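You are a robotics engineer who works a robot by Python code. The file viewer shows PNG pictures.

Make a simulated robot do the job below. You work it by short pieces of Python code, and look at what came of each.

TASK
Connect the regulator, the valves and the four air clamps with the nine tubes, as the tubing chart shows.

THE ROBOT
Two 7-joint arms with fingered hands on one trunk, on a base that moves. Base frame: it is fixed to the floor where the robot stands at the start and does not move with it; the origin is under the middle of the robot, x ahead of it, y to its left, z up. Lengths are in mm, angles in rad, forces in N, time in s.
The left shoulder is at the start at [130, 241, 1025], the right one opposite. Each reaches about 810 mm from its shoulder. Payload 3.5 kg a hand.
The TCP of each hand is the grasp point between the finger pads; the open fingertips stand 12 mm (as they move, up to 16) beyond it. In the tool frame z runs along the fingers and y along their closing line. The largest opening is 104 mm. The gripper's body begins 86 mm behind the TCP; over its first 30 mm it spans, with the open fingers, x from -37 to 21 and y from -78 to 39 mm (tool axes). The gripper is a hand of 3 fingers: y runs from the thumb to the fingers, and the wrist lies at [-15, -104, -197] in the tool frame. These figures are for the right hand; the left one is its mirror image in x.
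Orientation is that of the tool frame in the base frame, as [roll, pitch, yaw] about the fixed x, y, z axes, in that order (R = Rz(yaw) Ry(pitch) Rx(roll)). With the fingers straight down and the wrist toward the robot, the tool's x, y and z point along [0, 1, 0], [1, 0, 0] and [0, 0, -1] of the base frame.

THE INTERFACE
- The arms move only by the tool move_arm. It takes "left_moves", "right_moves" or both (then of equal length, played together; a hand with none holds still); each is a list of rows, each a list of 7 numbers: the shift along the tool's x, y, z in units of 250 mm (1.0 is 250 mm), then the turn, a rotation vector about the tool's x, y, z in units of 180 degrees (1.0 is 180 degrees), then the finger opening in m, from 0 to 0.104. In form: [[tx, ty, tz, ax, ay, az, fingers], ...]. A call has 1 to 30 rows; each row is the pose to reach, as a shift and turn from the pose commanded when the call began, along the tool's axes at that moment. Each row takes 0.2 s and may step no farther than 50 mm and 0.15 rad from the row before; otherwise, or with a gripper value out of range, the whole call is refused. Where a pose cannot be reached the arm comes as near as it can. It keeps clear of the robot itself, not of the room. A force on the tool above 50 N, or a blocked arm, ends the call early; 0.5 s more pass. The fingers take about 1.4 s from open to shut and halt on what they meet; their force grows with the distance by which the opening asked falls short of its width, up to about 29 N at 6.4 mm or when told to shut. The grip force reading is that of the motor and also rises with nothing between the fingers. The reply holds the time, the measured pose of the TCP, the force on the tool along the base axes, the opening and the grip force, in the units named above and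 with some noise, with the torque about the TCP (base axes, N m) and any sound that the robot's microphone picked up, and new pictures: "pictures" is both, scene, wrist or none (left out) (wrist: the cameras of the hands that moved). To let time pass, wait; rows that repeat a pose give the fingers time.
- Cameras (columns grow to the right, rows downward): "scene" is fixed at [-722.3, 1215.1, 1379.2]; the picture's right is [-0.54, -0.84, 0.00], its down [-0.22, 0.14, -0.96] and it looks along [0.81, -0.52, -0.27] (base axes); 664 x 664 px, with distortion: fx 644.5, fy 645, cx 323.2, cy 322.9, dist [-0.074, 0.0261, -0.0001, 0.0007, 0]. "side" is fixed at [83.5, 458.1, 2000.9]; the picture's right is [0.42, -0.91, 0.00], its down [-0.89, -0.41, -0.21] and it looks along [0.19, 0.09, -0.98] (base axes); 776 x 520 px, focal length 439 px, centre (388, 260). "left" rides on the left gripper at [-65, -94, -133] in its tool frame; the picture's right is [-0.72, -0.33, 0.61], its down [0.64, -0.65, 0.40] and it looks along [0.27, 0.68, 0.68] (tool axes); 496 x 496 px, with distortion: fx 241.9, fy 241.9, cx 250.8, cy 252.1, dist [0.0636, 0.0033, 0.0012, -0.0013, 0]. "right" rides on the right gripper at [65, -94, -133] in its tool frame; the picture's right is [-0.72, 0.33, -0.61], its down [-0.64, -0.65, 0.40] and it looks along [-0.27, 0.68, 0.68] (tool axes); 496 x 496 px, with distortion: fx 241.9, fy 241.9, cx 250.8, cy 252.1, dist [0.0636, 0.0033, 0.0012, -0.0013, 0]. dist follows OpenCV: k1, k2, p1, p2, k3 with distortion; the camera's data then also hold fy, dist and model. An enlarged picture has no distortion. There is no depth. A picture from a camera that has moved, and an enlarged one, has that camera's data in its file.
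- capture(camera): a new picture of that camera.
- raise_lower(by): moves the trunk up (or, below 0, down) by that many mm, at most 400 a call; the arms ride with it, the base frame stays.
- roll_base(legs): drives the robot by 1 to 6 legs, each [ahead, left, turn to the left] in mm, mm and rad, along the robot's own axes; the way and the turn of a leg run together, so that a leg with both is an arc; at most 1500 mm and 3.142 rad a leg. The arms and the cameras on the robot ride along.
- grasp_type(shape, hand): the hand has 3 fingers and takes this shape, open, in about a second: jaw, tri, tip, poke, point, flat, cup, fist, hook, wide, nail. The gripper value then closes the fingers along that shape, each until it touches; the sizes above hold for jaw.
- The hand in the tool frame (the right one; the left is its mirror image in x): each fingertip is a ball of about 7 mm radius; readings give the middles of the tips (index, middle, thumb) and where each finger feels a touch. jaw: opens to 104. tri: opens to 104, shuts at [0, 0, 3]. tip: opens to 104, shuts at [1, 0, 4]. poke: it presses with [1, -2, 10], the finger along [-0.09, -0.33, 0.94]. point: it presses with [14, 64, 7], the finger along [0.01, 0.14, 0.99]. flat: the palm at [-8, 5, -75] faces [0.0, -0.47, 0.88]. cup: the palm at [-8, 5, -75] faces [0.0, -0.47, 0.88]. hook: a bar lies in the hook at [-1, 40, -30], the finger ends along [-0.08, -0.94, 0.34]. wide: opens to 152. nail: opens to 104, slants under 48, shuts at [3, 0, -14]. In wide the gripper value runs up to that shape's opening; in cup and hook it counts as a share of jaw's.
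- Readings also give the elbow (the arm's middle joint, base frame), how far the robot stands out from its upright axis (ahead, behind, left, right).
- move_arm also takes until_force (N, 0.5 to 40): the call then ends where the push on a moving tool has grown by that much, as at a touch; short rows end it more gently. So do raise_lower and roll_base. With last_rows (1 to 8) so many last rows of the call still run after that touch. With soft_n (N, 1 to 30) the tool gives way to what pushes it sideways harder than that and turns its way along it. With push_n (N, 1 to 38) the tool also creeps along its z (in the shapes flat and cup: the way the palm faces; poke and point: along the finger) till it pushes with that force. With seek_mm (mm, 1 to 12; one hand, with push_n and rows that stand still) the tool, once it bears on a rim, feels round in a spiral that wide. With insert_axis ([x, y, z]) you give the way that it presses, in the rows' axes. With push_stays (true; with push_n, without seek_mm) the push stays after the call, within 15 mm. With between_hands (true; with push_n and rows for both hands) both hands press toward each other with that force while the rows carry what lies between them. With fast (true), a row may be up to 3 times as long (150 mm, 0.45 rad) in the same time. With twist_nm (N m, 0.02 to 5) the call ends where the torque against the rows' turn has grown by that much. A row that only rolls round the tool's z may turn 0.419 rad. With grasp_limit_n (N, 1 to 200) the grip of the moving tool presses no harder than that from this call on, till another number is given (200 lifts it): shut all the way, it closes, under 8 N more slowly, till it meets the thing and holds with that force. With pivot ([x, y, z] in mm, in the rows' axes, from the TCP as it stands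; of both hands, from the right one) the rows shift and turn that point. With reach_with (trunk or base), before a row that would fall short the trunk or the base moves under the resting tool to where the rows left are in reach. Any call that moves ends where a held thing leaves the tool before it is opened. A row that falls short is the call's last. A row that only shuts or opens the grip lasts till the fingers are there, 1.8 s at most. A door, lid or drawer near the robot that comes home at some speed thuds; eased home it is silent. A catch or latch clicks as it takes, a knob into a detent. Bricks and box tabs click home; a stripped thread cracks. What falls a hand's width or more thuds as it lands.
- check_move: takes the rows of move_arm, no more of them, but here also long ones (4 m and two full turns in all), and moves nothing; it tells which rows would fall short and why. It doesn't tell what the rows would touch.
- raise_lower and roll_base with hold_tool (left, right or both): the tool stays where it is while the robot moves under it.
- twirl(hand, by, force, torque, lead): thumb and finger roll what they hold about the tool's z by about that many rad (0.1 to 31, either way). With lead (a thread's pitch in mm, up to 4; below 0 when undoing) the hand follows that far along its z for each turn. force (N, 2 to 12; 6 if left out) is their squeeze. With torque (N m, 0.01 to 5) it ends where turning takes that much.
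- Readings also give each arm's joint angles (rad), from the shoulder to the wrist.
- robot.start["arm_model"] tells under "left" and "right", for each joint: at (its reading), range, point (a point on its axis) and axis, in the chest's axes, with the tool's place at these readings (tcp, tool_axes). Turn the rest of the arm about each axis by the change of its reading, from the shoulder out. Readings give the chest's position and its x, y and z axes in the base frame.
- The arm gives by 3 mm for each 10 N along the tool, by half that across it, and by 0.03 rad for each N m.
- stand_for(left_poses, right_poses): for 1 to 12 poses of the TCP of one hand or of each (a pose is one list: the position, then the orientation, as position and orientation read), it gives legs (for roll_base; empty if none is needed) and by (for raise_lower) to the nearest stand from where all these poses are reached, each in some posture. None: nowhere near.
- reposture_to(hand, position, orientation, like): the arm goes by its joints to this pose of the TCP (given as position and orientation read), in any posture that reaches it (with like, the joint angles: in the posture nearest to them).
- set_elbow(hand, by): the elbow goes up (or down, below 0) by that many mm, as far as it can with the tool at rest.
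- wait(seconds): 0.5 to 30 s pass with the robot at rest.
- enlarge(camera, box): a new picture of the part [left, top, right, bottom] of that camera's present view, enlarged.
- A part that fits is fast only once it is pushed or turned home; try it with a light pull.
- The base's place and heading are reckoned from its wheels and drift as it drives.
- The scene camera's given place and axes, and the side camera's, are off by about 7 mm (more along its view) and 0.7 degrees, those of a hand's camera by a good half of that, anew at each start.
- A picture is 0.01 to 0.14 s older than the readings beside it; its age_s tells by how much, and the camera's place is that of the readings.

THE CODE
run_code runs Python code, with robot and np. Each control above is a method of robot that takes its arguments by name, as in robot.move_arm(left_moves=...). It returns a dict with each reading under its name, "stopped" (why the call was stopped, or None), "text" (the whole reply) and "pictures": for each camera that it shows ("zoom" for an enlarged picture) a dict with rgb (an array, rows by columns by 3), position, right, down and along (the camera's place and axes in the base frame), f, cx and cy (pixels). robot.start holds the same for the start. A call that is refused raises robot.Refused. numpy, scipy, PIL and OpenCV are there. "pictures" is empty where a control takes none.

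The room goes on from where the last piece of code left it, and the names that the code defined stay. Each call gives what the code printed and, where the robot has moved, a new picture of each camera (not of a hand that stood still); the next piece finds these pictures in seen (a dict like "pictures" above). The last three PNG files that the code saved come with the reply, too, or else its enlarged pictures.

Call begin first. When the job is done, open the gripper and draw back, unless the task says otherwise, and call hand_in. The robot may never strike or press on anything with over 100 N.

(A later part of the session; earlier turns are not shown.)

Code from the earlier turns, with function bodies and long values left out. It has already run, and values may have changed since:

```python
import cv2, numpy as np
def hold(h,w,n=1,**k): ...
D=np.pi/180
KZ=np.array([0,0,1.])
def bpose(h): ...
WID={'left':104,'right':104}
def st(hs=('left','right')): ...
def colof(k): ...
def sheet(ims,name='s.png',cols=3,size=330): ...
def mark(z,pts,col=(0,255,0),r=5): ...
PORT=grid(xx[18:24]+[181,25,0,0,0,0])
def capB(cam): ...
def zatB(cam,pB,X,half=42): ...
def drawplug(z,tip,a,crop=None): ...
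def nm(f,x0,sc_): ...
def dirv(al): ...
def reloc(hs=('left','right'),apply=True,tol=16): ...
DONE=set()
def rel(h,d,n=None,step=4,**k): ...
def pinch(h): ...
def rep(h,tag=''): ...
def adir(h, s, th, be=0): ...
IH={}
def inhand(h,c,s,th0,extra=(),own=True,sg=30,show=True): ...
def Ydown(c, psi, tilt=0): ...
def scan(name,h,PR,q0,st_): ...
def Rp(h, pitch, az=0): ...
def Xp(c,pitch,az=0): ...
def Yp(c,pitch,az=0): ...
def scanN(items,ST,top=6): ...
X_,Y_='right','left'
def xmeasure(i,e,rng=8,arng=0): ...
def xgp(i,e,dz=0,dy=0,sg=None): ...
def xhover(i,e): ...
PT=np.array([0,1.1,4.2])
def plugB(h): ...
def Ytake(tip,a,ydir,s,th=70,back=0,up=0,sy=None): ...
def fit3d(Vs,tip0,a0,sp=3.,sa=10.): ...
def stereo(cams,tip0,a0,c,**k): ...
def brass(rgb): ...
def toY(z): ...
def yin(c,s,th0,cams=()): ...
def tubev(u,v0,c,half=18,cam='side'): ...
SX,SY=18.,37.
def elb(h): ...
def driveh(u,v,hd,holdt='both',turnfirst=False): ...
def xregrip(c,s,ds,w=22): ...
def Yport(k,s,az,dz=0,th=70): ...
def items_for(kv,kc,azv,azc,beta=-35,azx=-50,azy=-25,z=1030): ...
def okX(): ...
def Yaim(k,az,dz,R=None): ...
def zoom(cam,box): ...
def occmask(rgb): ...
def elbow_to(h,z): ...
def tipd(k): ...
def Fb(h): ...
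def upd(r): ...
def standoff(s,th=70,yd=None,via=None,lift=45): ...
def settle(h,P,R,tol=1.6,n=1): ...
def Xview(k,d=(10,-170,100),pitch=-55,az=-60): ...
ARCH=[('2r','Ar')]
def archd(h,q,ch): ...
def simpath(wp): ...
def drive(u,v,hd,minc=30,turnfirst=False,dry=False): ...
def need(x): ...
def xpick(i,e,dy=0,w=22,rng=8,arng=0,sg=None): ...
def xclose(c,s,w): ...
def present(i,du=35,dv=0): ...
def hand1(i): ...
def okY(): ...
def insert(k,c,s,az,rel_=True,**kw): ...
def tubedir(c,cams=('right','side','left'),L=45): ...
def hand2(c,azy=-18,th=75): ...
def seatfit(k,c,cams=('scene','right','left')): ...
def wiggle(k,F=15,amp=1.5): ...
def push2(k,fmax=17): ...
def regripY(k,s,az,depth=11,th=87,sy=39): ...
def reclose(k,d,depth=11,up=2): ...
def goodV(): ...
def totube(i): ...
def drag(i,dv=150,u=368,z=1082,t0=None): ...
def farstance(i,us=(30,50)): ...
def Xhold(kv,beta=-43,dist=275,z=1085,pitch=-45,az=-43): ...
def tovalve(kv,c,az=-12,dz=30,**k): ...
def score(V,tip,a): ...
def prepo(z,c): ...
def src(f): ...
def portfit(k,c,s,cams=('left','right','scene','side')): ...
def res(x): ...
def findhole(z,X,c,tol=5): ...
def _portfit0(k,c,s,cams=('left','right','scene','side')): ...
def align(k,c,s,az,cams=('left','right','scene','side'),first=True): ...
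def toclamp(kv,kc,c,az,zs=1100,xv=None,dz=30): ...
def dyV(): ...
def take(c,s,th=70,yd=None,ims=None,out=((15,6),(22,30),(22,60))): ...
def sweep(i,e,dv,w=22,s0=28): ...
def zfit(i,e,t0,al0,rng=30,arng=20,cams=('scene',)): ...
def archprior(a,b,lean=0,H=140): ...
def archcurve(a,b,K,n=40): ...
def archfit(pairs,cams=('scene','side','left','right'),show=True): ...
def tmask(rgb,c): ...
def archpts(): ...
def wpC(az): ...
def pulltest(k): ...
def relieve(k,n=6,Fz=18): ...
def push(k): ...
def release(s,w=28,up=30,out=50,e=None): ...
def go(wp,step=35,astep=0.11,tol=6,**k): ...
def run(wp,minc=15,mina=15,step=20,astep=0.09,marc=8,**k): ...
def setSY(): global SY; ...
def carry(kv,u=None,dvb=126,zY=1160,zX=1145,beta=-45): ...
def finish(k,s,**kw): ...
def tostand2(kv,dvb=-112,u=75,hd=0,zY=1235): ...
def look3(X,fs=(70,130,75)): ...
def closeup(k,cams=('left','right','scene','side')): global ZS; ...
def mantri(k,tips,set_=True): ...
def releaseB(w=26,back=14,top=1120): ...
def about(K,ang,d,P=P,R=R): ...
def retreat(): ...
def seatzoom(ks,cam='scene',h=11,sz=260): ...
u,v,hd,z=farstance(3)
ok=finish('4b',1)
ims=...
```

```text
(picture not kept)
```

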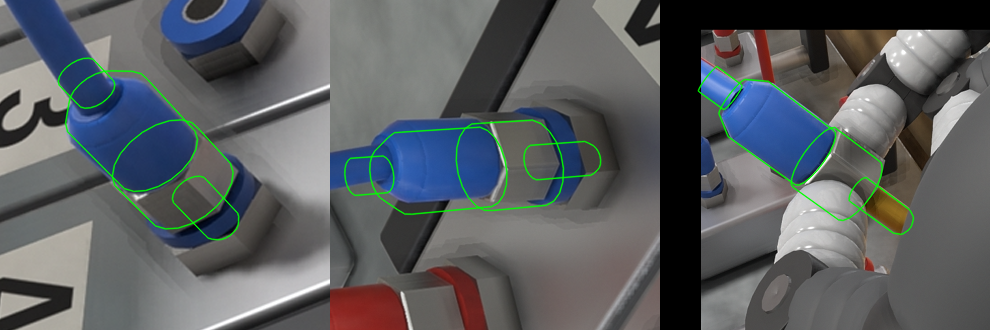

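```python
SY=38.
ok,ims=hand2('b',azy=-20,th=83); print(ok,dyV()); 
if ok: ims+=yin('b',-1,85,cams=('right',))
sheet(ims+seatfit('4b','b',('scene',)))
```

```text
sim l m0.71 c261 ch137 e0 arch 164/128; arms 90
 stereo shift [-0.7 -0.3  1. ] turn 3.0 a [ 0.57 -0.43 -0.7 ] score [450, 220]
 approach None [ 3.1 -0.2  0.5] None
shut t 1383.6 pinch [ 573.7  381.8 1116.4] F [0.8, -1.8, 0.5] w 6.3 g 11.9 [-9.2, 8.6, 3.8] [9.1, 10.1, 4.2] [0.2, -11.2, 1.6] T [[-5.7, 5.5, 4.4], [5.4, 7.0, 10.0], [0.6, -5.4, 1.9]]
off t 1386.8 pinch [ 573.7  382.1 1116.1] F [0.5, 0.8, -0.3] w 6.5 g 13.7 [-8.3, 8.2, 4.1] [9.0, 8.7, 3.8] [-0.2, -10.3, 2.1] T [[-5.7, 5.1, 4.2], [4.9, 5.9, 5.9], [0.3, -5.2, 1.7]]
  sim r m0.59 c175 ch135 e0 arch 336/168; arms 78
True 0.5
 inhand left s 37.4 out 1.1 y 0.2 th 77.6 be 0.4 score [161, 93]
at 1388 s; pictures: scene, right, left, side, blank.png, s.png
```

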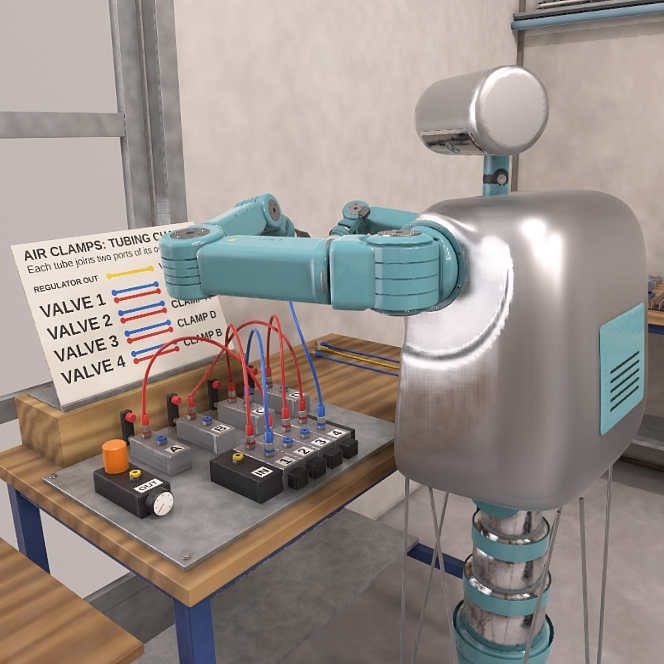

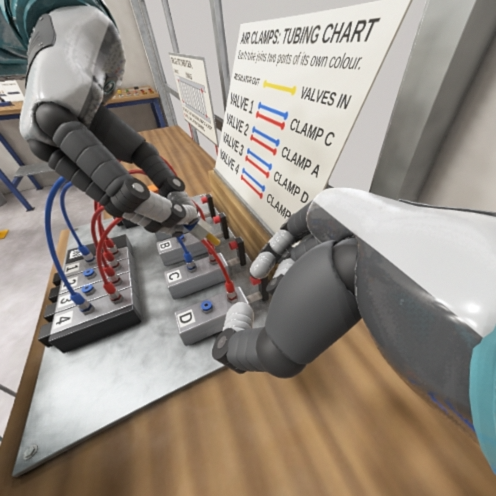

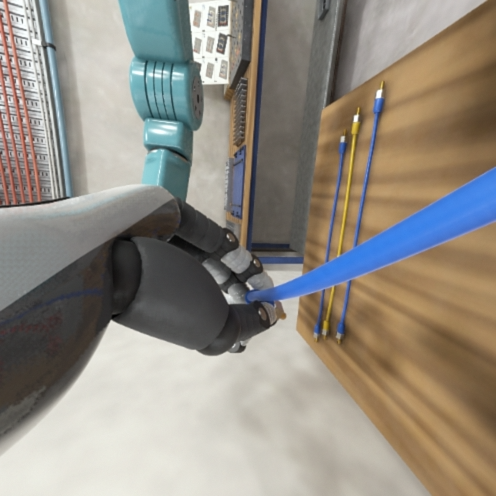

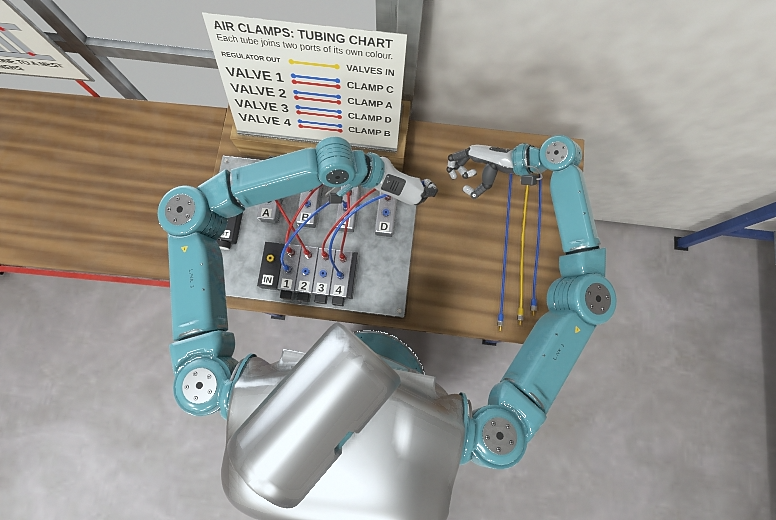

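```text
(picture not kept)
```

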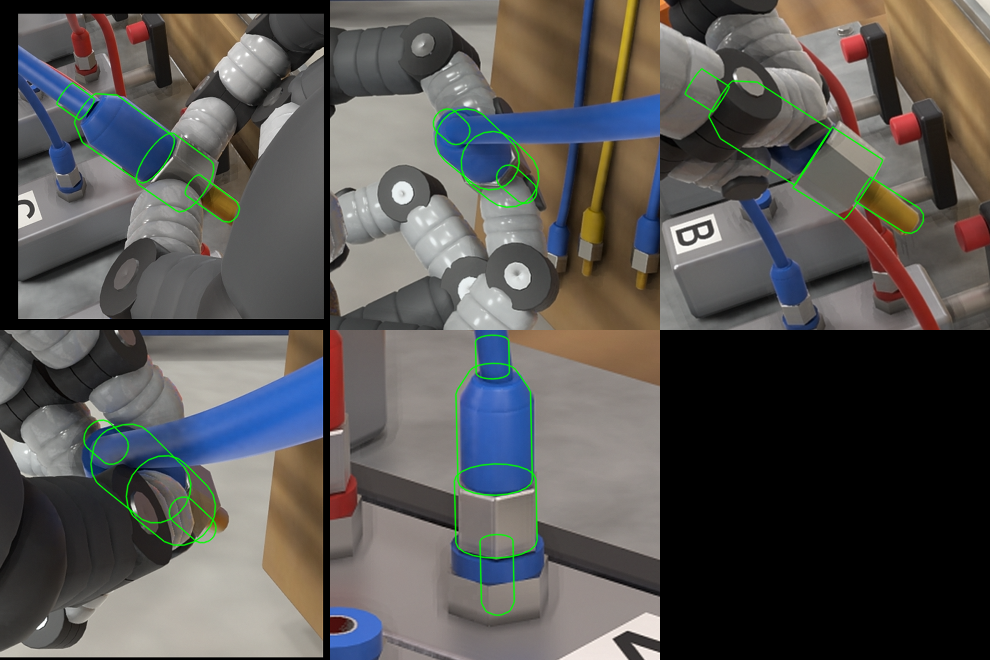

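```python
P,R=bpose(Y_); z=zatB('right',capB('right'),P+R@(PT+15*adir(Y_,-1,85)),56); ims=inhand(Y_,'b',-1,85,extra=[prepo(toY(z),'b')],own=False,sg=38)
def swing(kv,kc,az,off,zs=1150,r=228):
    y0=pinch(Y_); P,R=Yaim(kc,az,30); Pe=P+np.array(off,float); pe=Pe+R@PT
    b0=np.arctan2(*(y0-PORT[kv])[1::-1])/D; b1=np.arctan2(*(pe-PORT[kv])[1::-1])/D; wps=[]
    if abs(b1-b0)>20:
        for t,dist in((0.25,r+10),(0.55,r),(0.8,r-5)):
            p=PORT[kv]+dist*dirv(b0+(b1-b0)*t); p[2]=zs; wps.append(Yp(p,25*(1-t)-5*t,-18+(az+18)*t))
    return wps+[(Pe,R)]
az=20; wps=swing('4b','Bb',az,[-4,14,165])
need(run({Y_:wps},mina=0,step=15)); elbow_to(Y_,1240); need(okY()); rep(Y_)
run({X_:[Xp([600,385,1075],-50,-58)]},step=20); archfit([('1r','Cr'),('2r','Ar'),('4r','Br')]); look3(PORT['Bb']+[-30,0,130])
```

```text
inhand left s 37.1 out -0.6 y -0.3 th 83.8 be -3.5 score [173]
  sim l m0.65 c183 ch122 e0 arch 139/81; arms 89
 elbow left [ 325.  935. 1258.]
 t 1393.0 pinch [ 571.2  686.  1136.6] F [0.4, 0.1, 0.7] w 6.2 g 14.2 [-8.3, 8.2, 4.1] [9.0, 8.7, 3.8] [0.2, -11.7, 2.0] T [[-5.3, 5.4, 3.6], [4.6, 6.0, 6.6], [0.3, -5.2, 2.5]]
  sim r m0.69 c143 ch142 e0 arch 268/110; arms 272
1r Cr cost 13 [[451.0, 681.0, 1000.0], [486.0, 658.0, 1054.0], [538.0, 626.0, 1075.0], [605.0, 583.0, 1028.0]]
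2r Ar cost 14 [[451.0, 654.0, 992.0], [492.0, 683.0, 1053.0], [561.0, 734.0, 1072.0], [619.0, 776.0, 935.0]]
4r Br cost 11 [[455.0, 548.0, 1001.0], [522.0, 541.0, 1057.0], [579.0, 556.0, 1055.0], [607.0, 621.0, 988.0]]
at 1395 s; pictures: scene, right, left, side, arch.png, blank.png, a.png
```

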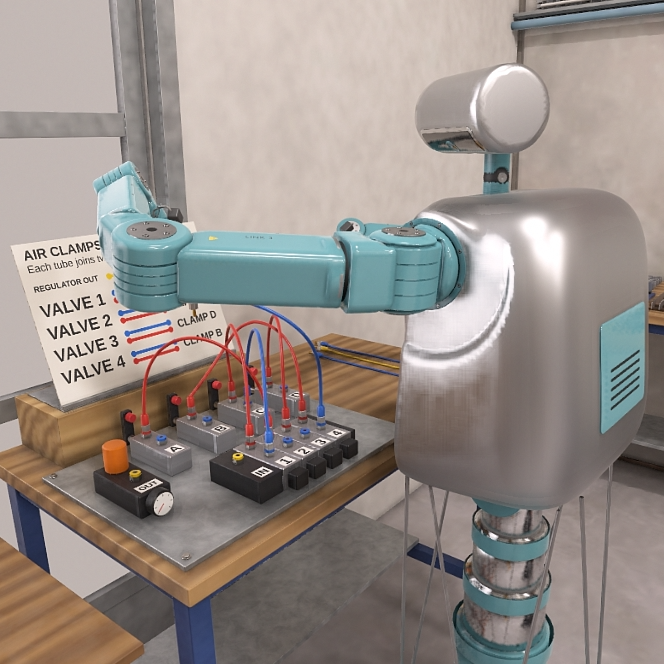

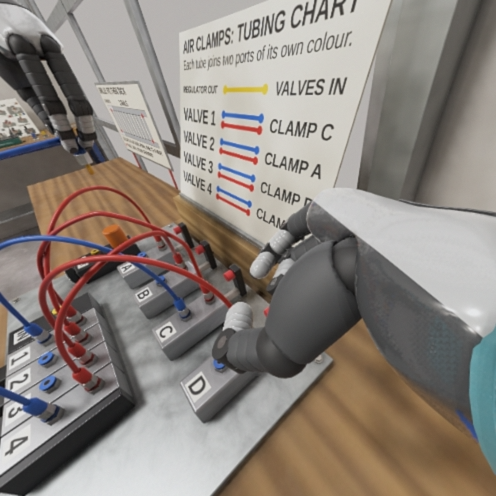

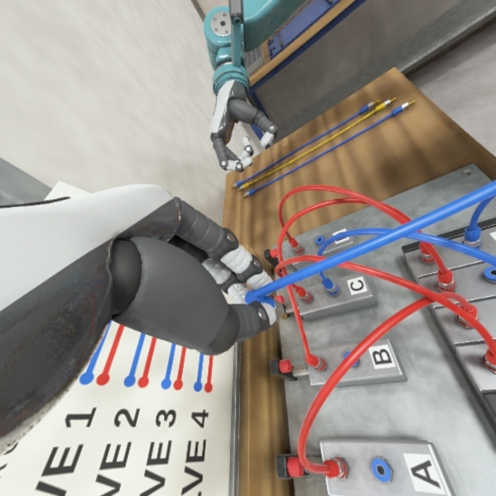

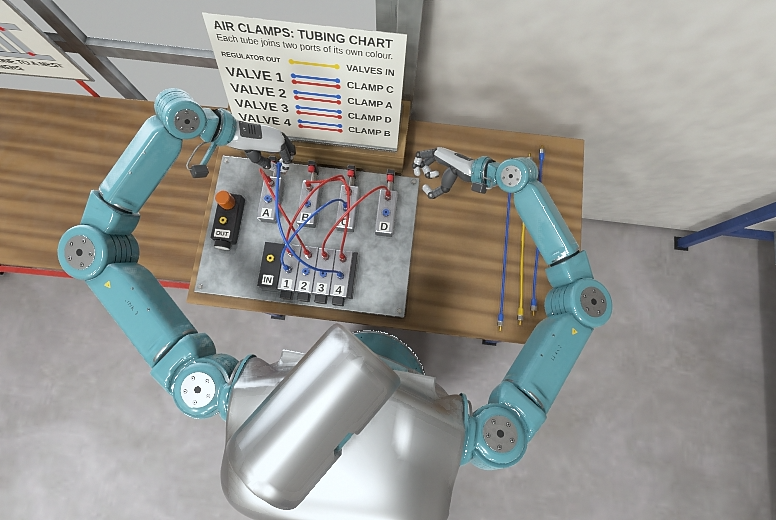

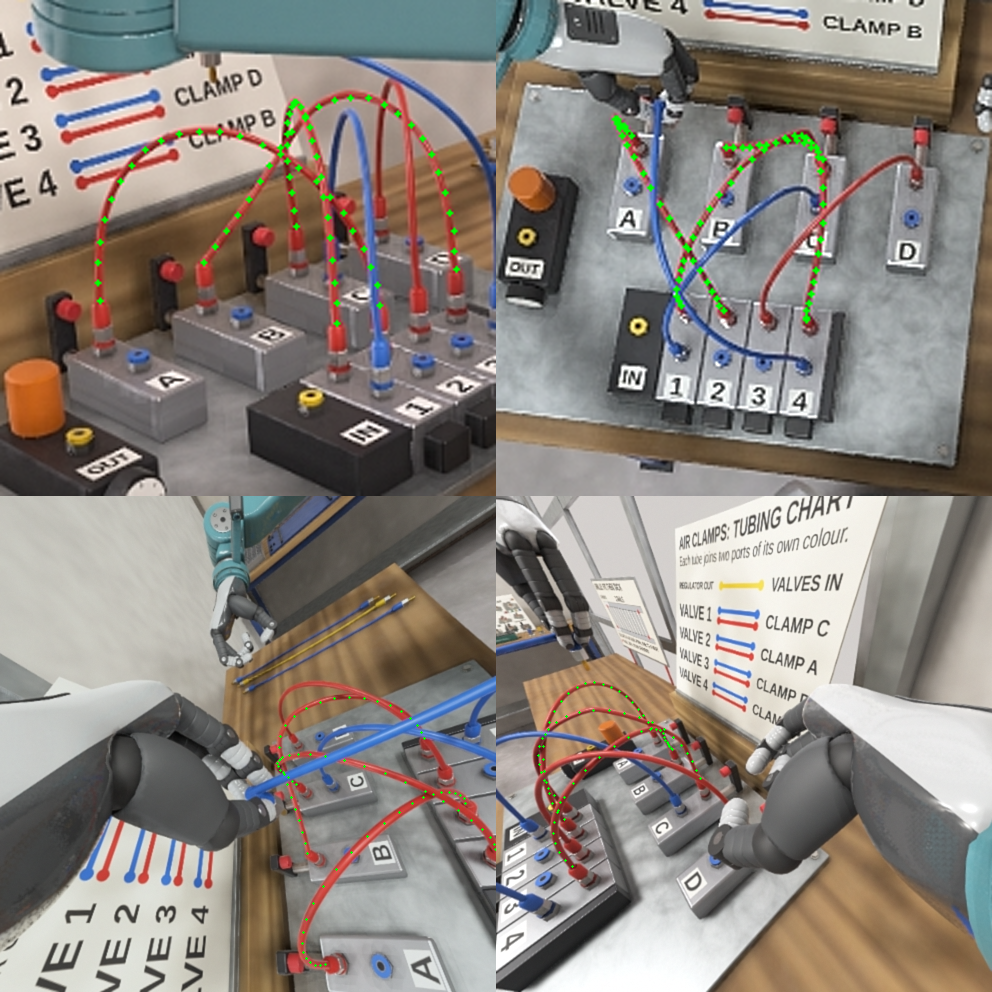

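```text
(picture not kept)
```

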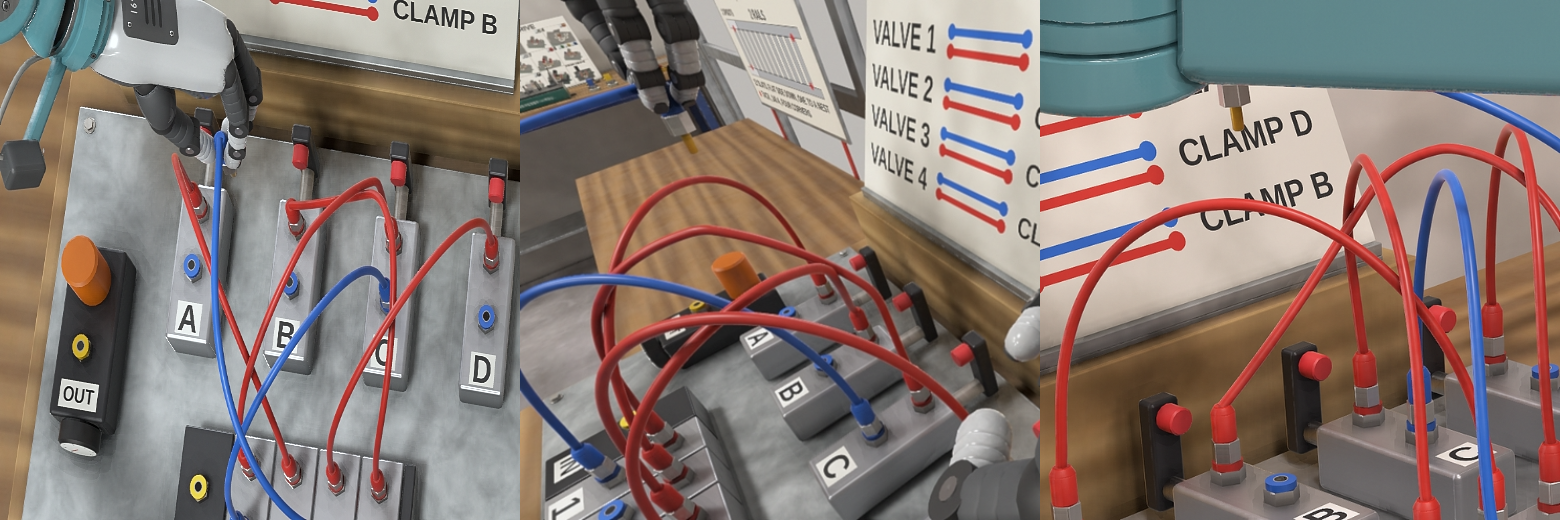

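```python
az=24; P,R=Yaim('Bb',az,30); W=[(P+[-3,10,95],R),(P+[-2,6,45],R),(P,R)]
ok=run({Y_:W[:2]},step=8,minc=5,marc=-99,until_force=4); elbow_to(Y_,1220); rep(Y_)
if ok and okY(): ok=run({Y_:W[2:]},step=6,minc=5,marc=-99,until_force=4); elbow_to(Y_,1210); rep(Y_)
ims=portfit('Bb','b',-1); sheet(ims); look3(PORT['Bb']+[-60,-20,100])
```

```text
sim l m0.77 c129 ch188 e0 arch 96/-8; arms 249
 elbow left [ 316.  941. 1212.]
 t 1399.9 pinch [ 570.1  672.8 1013.7] F [-0.6, 0.4, -0.1] w 6.2 g 13.9 [-8.3, 8.2, 4.1] [9.0, 8.7, 3.8] [0.2, -11.7, 2.0] T [[-5.2, 5.4, 4.2], [4.9, 6.5, 4.5], [0.6, -4.7, 1.9]]
  sim l m0.89 c89 ch187 e0 arch 54/-17; arms 249
 elbow left [ 322.  935. 1213.]
 t 1403.2 pinch [573.9 671.  967.3] F [-0.4, -0.1, -0.6] w 6.2 g 14.1 [-8.3, 8.2, 4.1] [9.0, 8.7, 3.8] [0.2, -11.7, 2.0] T [[-4.9, 4.9, 4.1], [4.2, 6.9, 5.4], [1.6, -5.0, 2.6]]
 portfit Bb tip-port [ 3.1 -3.8 29.7] tilt [ 4.  -4.2] s 36.1 [1.1 0.1] [('left', (0.9900000095367432, 1.1, -0.5)), ('scene', (0.8799999952316284, -0.0, -0.0)), ('side', None)] [120, 258, 117]
at 1404 s; pictures: scene, left, side, s.png, blank.png, a.png
```

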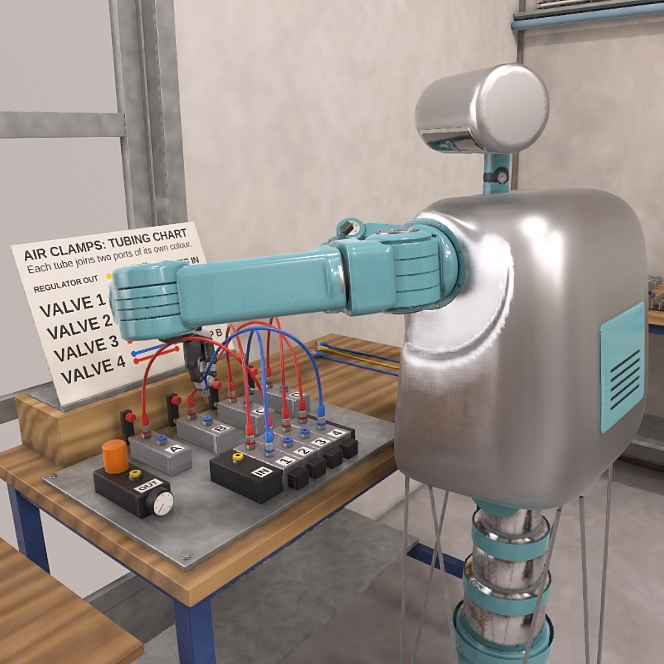

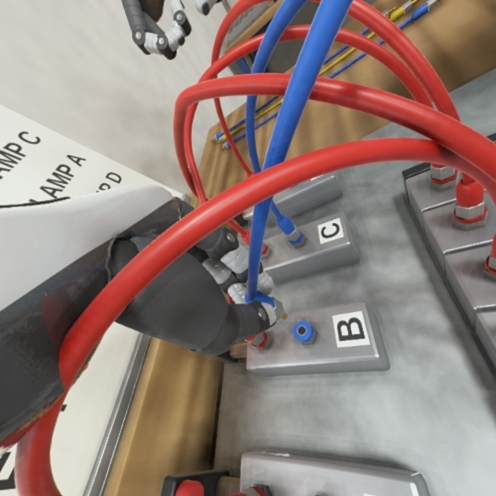

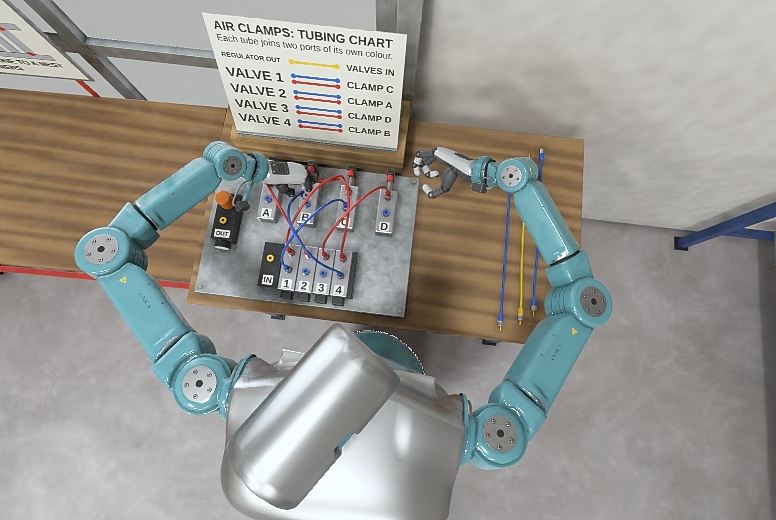

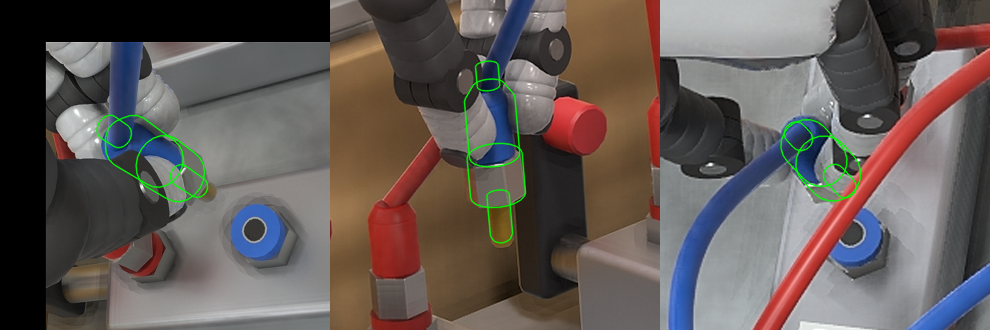

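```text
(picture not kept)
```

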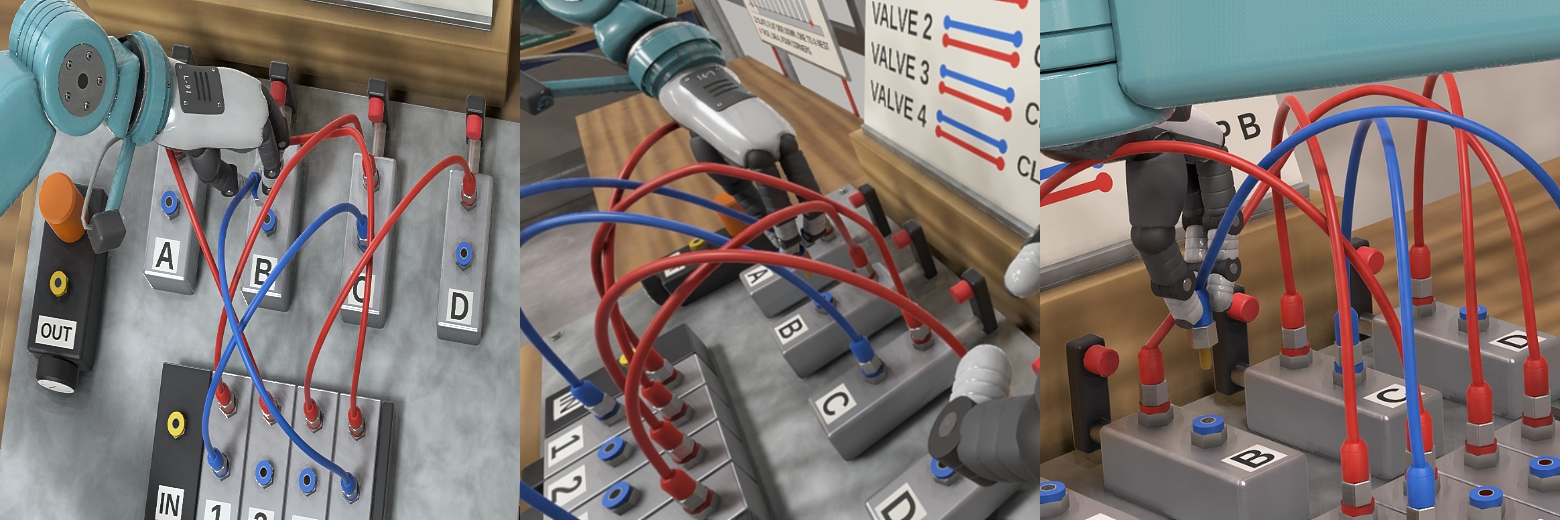

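```python
BRS=135
def brass(rgb):
    hsv=cv2.cvtColor(cv2.GaussianBlur(np.ascontiguousarray(rgb),(0,0),0.8),cv2.COLOR_RGB2HSV); H,Sa,V=[hsv[...,i].astype(int) for i in range(3)]
    m=(((H>=(19 if BRS>120 else 17))&(H<33)&((Sa>BRS)|((Sa>70)&(V>215))))|((H>=12)&(H<33)&(Sa>178)))&(V>40)
    return cv2.morphologyEx(m.astype(np.uint8),cv2.MORPH_CLOSE,np.ones((3,3),np.uint8))>0
def prepp(z,c,cam):
    global BRS
    BRS=85 if cam in('left','right') else 135
    try: return prepo(z,c)
    finally: BRS=135
def _portfit0(k,c,s,cams=('left','right','scene','side')):
    tip0,a0=plugB(Y_); Vs=[]; used=[]; P,R=bpose(Y_)
    for cam in cams:
        z=zatB(cam,capB(cam),(tip0-18*a0)*0.7+0.3*PORT[k],{'left':58,'right':44,'scene':44,'side':44}[cam])
        if z is None: continue
        b=findhole(z,PORT[k],colof(k))
        if b: z=dict(z,cx=z['cx']+b[0][0],cy=z['cy']+b[0][1])
        V=prepp(z,c,cam); g=max(score(V,tip0+[i,j,0],a0) for i in(-3,0,3) for j in(-3,0,3))
        if cam==Y_ or g>(35 if b else 70): Vs.append(V); used.append('%s%s'%(cam,b[2].round(1) if b else '-'))
    p0=P+R@PT; e1=R[:,1]-a0*(R[:,1]@a0); e1/=np.linalg.norm(e1); e2=np.cross(a0,e1); s0=(tip0-p0)@a0
    def mk(x):
        a=a0+(e1*x[3]+e2*x[4])*D; a/=np.linalg.norm(a); return p0+e1*x[1]+e2*x[2]+a*x[0],a
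    f=lambda x:-sum(score(V,*mk(x)) for V in Vs)+3*((x[1]/1.5)**2+(x[2]/1.5)**2+(x[3]/6)**2+(x[4]/8)**2+((x[0]-s0)/4)**2)
    x0=min(([s0,0,0,i,j] for i in(-6,0,6) for j in(-6,0,6)),key=f)
    x,_=nm(f,x0,[2,1,1,4,4]); x,_=nm(f,x,[1,.5,.5,2,2]); tip,a=mk(x); IH[Y_]=(R.T@(tip-P),R.T@a,x)
    print(' portfit',k,'tip-port',(tip-PORT[k]).round(1),'tilt',(a[:2]/D).round(1),'s %.1f'%x[0],x[1:3].round(1),*used,[round(score(V,tip,a)) for V in Vs])
    return [mark(drawplug(V['z'],tip,a,45),[]) for V in Vs]
ims=portfit('Bb','b',-1,('left','scene')); ims+=align('Bb','b',-1,az,cams=('left','scene')); sheet(ims); closeup('Bb'); rep(Y_)
```

```text
portfit Bb tip-port [ 0.8 -1.8 29.7] tilt [0.5 0.5] s 36.1 [2.  0.5] left[ 1.2 -0.5] scene[-0. -0.] [158, 264]
 portfit Bb tip-port [ 0.   1.  14.3] tilt [-0.1  0.5] s 36.5 [2.5 0.8] left[ 1.1 -0.1] scene[-0.  0.] [158, 260]
left hole [246.1 227.3] tip(model) [207.8 205.2] 0.96
right hole [216.7 230.8] tip(model) [195.9 195.3] None
scene hole [210.  260.5] tip(model) [201.4 197.8] 0.95
side hole [305.2 216.5] tip(model) [292.8 199.6] None
 t 1406.5 pinch [573.3 674.3 952.8] F [0.1, 0.7, 0.5] w 7.4 g 13.6 [-8.3, 8.2, 4.1] [9.1, 8.9, 3.4] [-1.1, -9.9, 1.9] T [[-5.3, 5.3, 4.4], [5.2, 5.4, 4.9], [0.4, -5.1, 2.2]]
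at 1407 s; pictures: scene, left, side, s.png, blank.png, a.png
```

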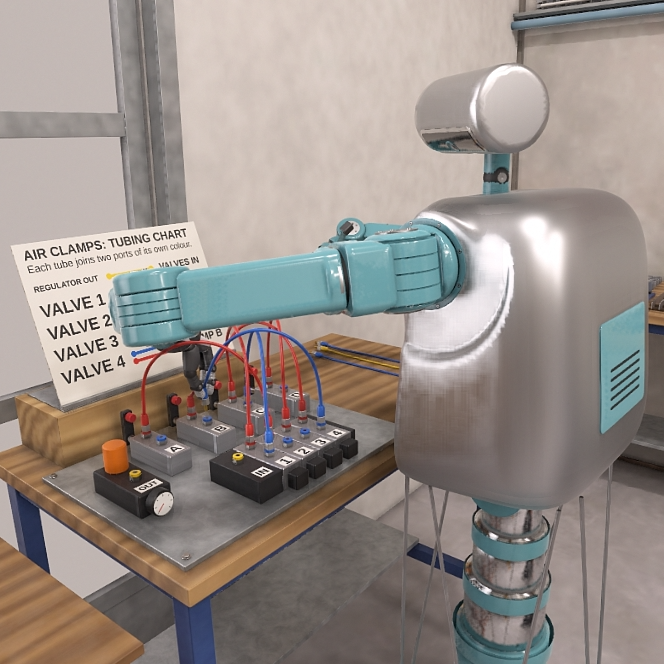

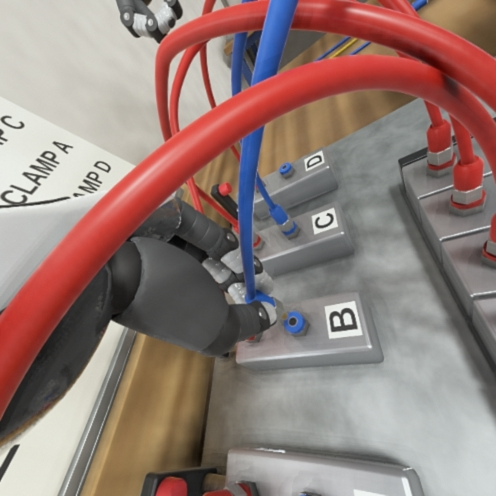

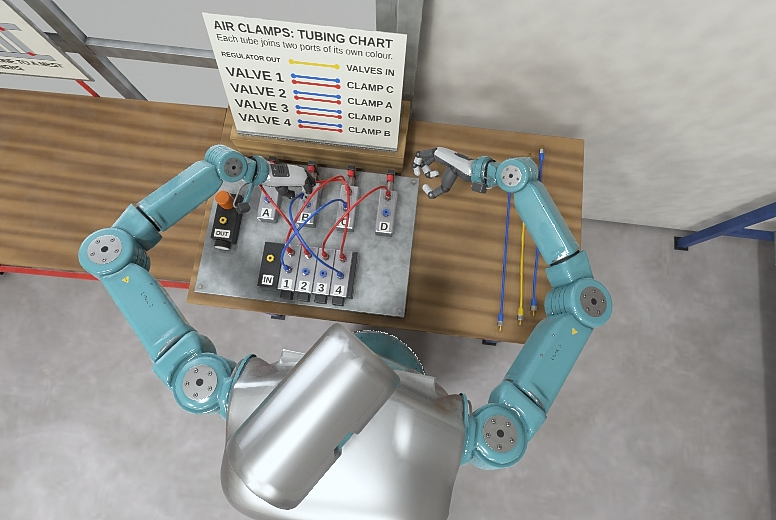

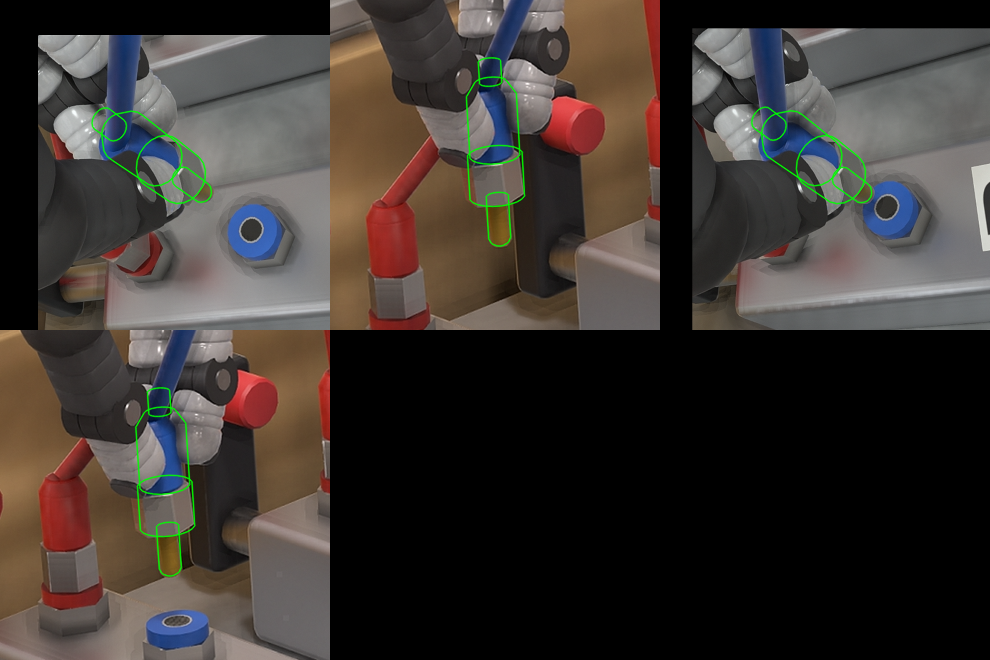

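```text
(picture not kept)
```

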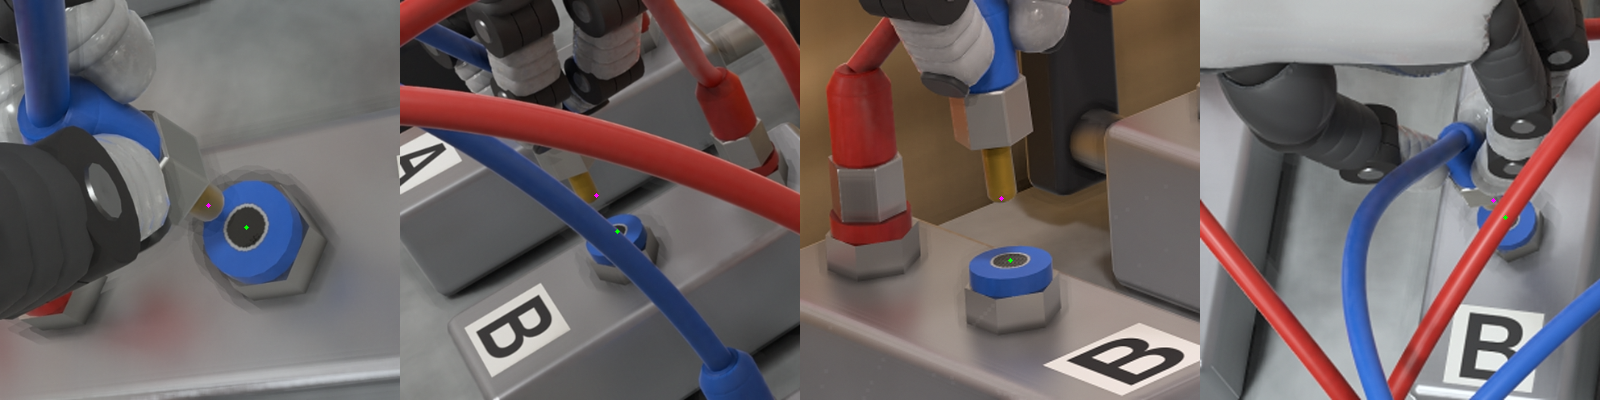

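```python
x=mantri('Bb',{'left':(209,205),'scene':(201,196),'right':(187,196)})
rel(Y_,[-x[0],-x[1],8-x[2]],n=2); upd(robot.wait(seconds=0.8)); closeup('Bb')
```

```text
tip [-1.49  1.82 15.51] res [ 0.69  0.15  0.4  -0.13  0.49 -0.69]
left hole [242.6 224.7] tip(model) [206.1 199.3] 0.92
right hole [216.9 230.7] tip(model) [211.8 207.7] None
scene hole [209.9 260.5] tip(model) [206.3 213.9] 0.94
side hole [305.2 216.5] tip(model) [305.4 200.2] None
at 1408 s; pictures: scene, left, side, blank.png, a.png
```

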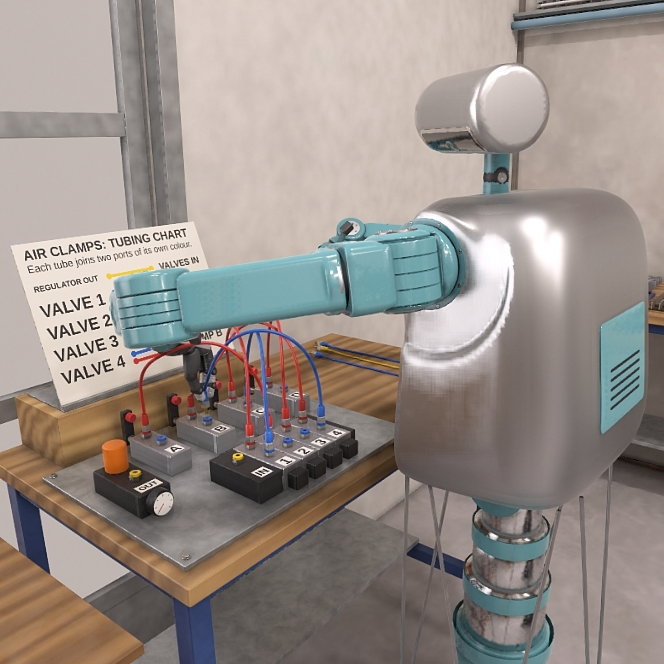

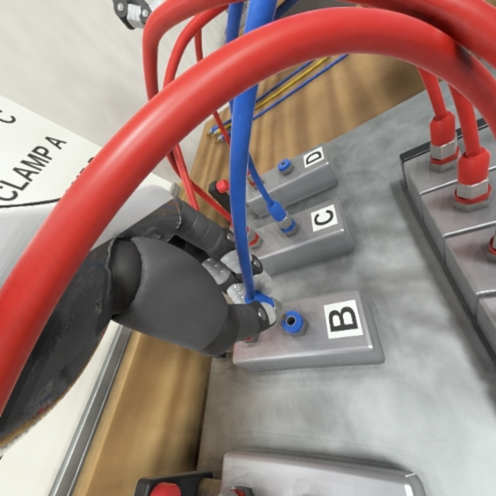

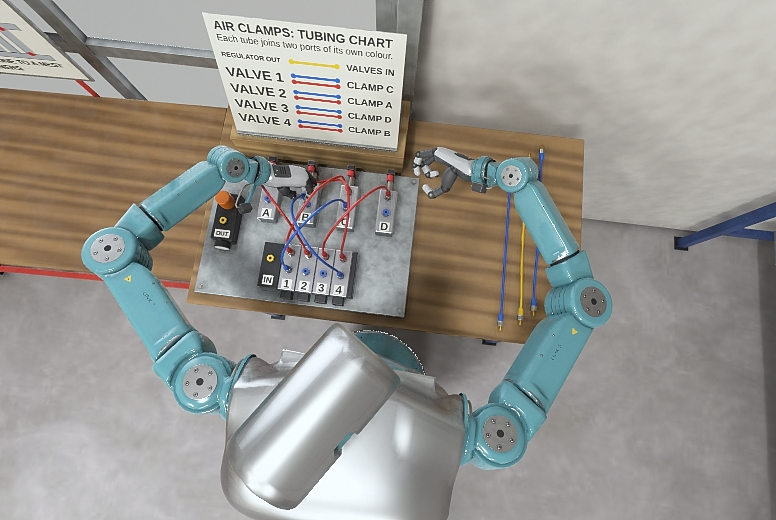

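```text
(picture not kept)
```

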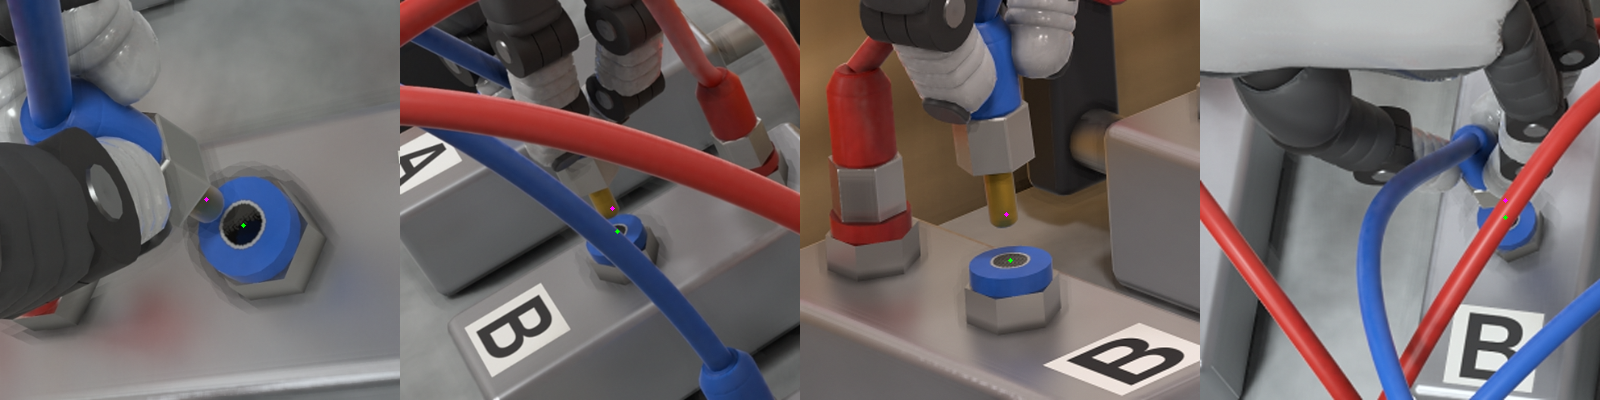

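```python
x=mantri('Bb',{'left':(209,205),'scene':(203,222),'right':(204,211)})
def pushrel(k,x):
    rel(Y_,[-x[0],-x[1],4-x[2]],step=3); upd(robot.wait(seconds=0.5)); P,R=bpose(Y_); IH[Y_]=(R.T@(PORT[k]+[0,0,4]-P),IH[Y_][1],IH[Y_][2])
    r=rel(Y_,[0,0,-10],step=1.5,until_force=4); d=tipd(k); print(' entry',r['stopped'] and 'touch',d.round(1),Fb(Y_).round(1))
    if d[2]>-2.2 or not okY(): print(' NOT IN'); return False
    return push2(k,16) or (okY() and relieve(k,7,18))
ok=np.hypot(*x[:2])<2 and pushrel('Bb',x); print(ok)
if ok: print(pulltest('Bb')); DONE.add('Bb')
rep(Y_); sheet(seatfit('Bb','b',('scene',))); look3(PORT['Bb']+[-20,0,100])
```

```text
tip [ 0.51 -0.    8.99] res [ 1.06  0.41  0.49 -0.51  0.74 -0.72]
 entry touch [-0.  -0.8 -3.5] [-0.4  0.5 -0.1]
 push depth/N -4/2 -4/6 -5/5 -7/6 -7/8 -7/11 -7/16 -10/17 [-2.6  0.8 17.1] [0.05, 0.02, 0.01]
   [  0.2  -2.4 -10.1] [-2.8  0.9 17.8] [0.08, 0.05, 0.0] True
   [ -0.3  -1.  -10.9] [-0.4  1.  14.5] [0.06, -0.04, -0.01] True
  HEARD snap
   [ -2.4  -0.2 -14.1] [ 0.8 -0.6 11.1] [0.07, -0.03, 0.03] True
True
 pull -2.6 N (peak -2.6), tip depth -13.8
True
 t 1419.8 pinch [571.6 671.3 923.4] F [2.1, -0.3, 1.2] w 6.8 g 14.0 [-8.5, 8.8, 3.9] [9.0, 8.6, 3.6] [0.2, -9.3, 1.4] T [[-5.3, 5.4, 3.2], [5.0, 7.0, 6.6], [-0.2, -5.3, 2.5]]
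at 1420 s; pictures: scene, left, side, s.png, blank.png, a.png
```

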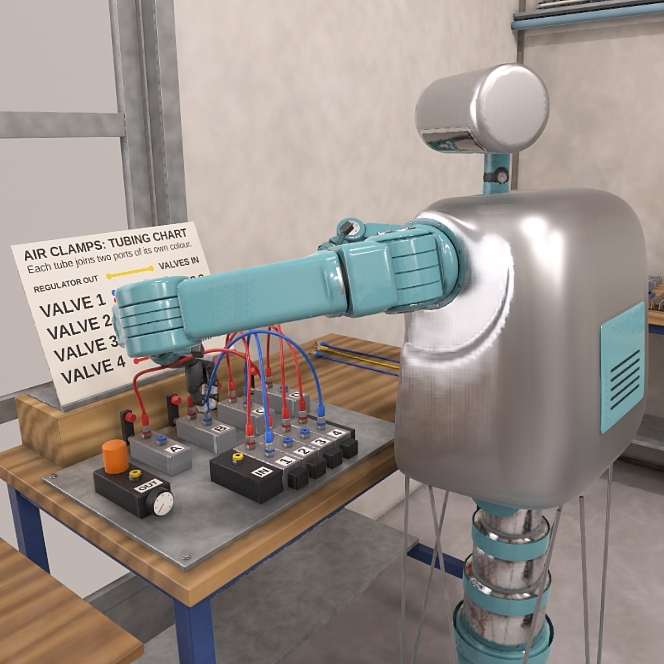

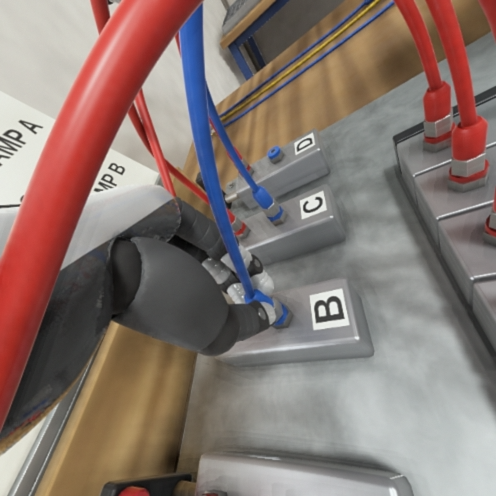

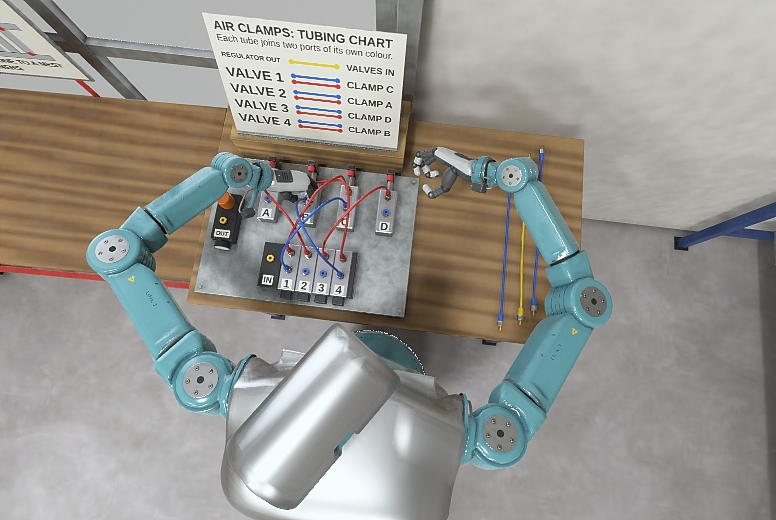

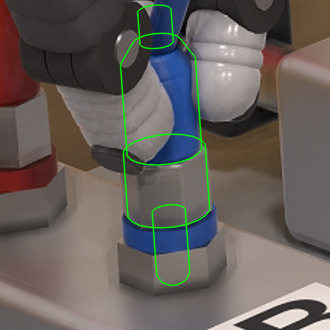

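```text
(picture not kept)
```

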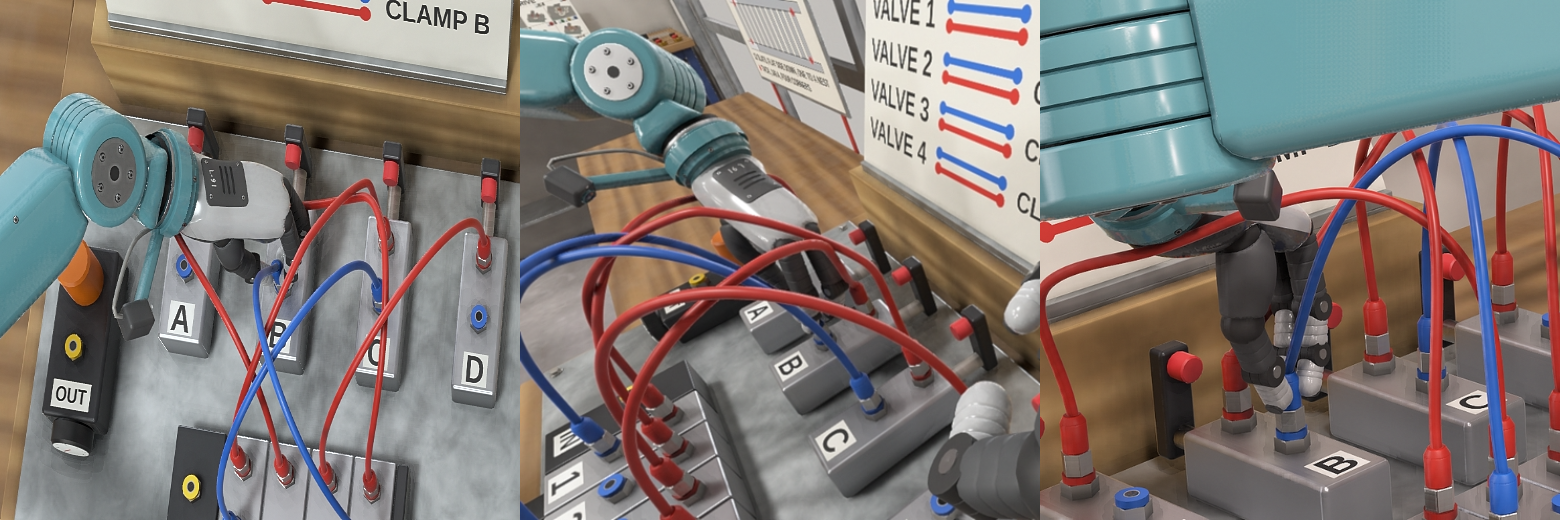

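```python
def releaseB(w=23,back=12,left=24,top=1120):
    WID[Y_]=w; hold(Y_,w,2); P,R=bpose(Y_); e=R[:,0].copy(); e[2]=0; e/=np.linalg.norm(e); l=np.cross(KZ,e); log=[]
    for dz,b,f in((16,0.4,0),(40,1,0.2),(70,1,0.7),(110,1,1),(top-P[2],1,1)):
        ok=go({Y_:[(P+[0,0,dz]+e*back*b+l*left*f,R)]},step=7,until_force=3.5); log.append(Fb(Y_).round(1).tolist())
        if not ok or Fb(Y_)[2]<-3.5: ok=False; break
    print(' out',log); return ok
ok=releaseB(); ARCH.append(('4b','Bb')); print(ok); look3(PORT['Bb']+[-20,0,110])
```

```text
out [[-0.7, -0.4, 0.4], [0.6, 1.3, -0.2], [-0.3, 0.4, 0.4], [-0.2, -0.0, 0.7], [0.0, 0.0, -0.5]]
True
at 1431 s; pictures: scene, left, side, blank.png, a.png
```

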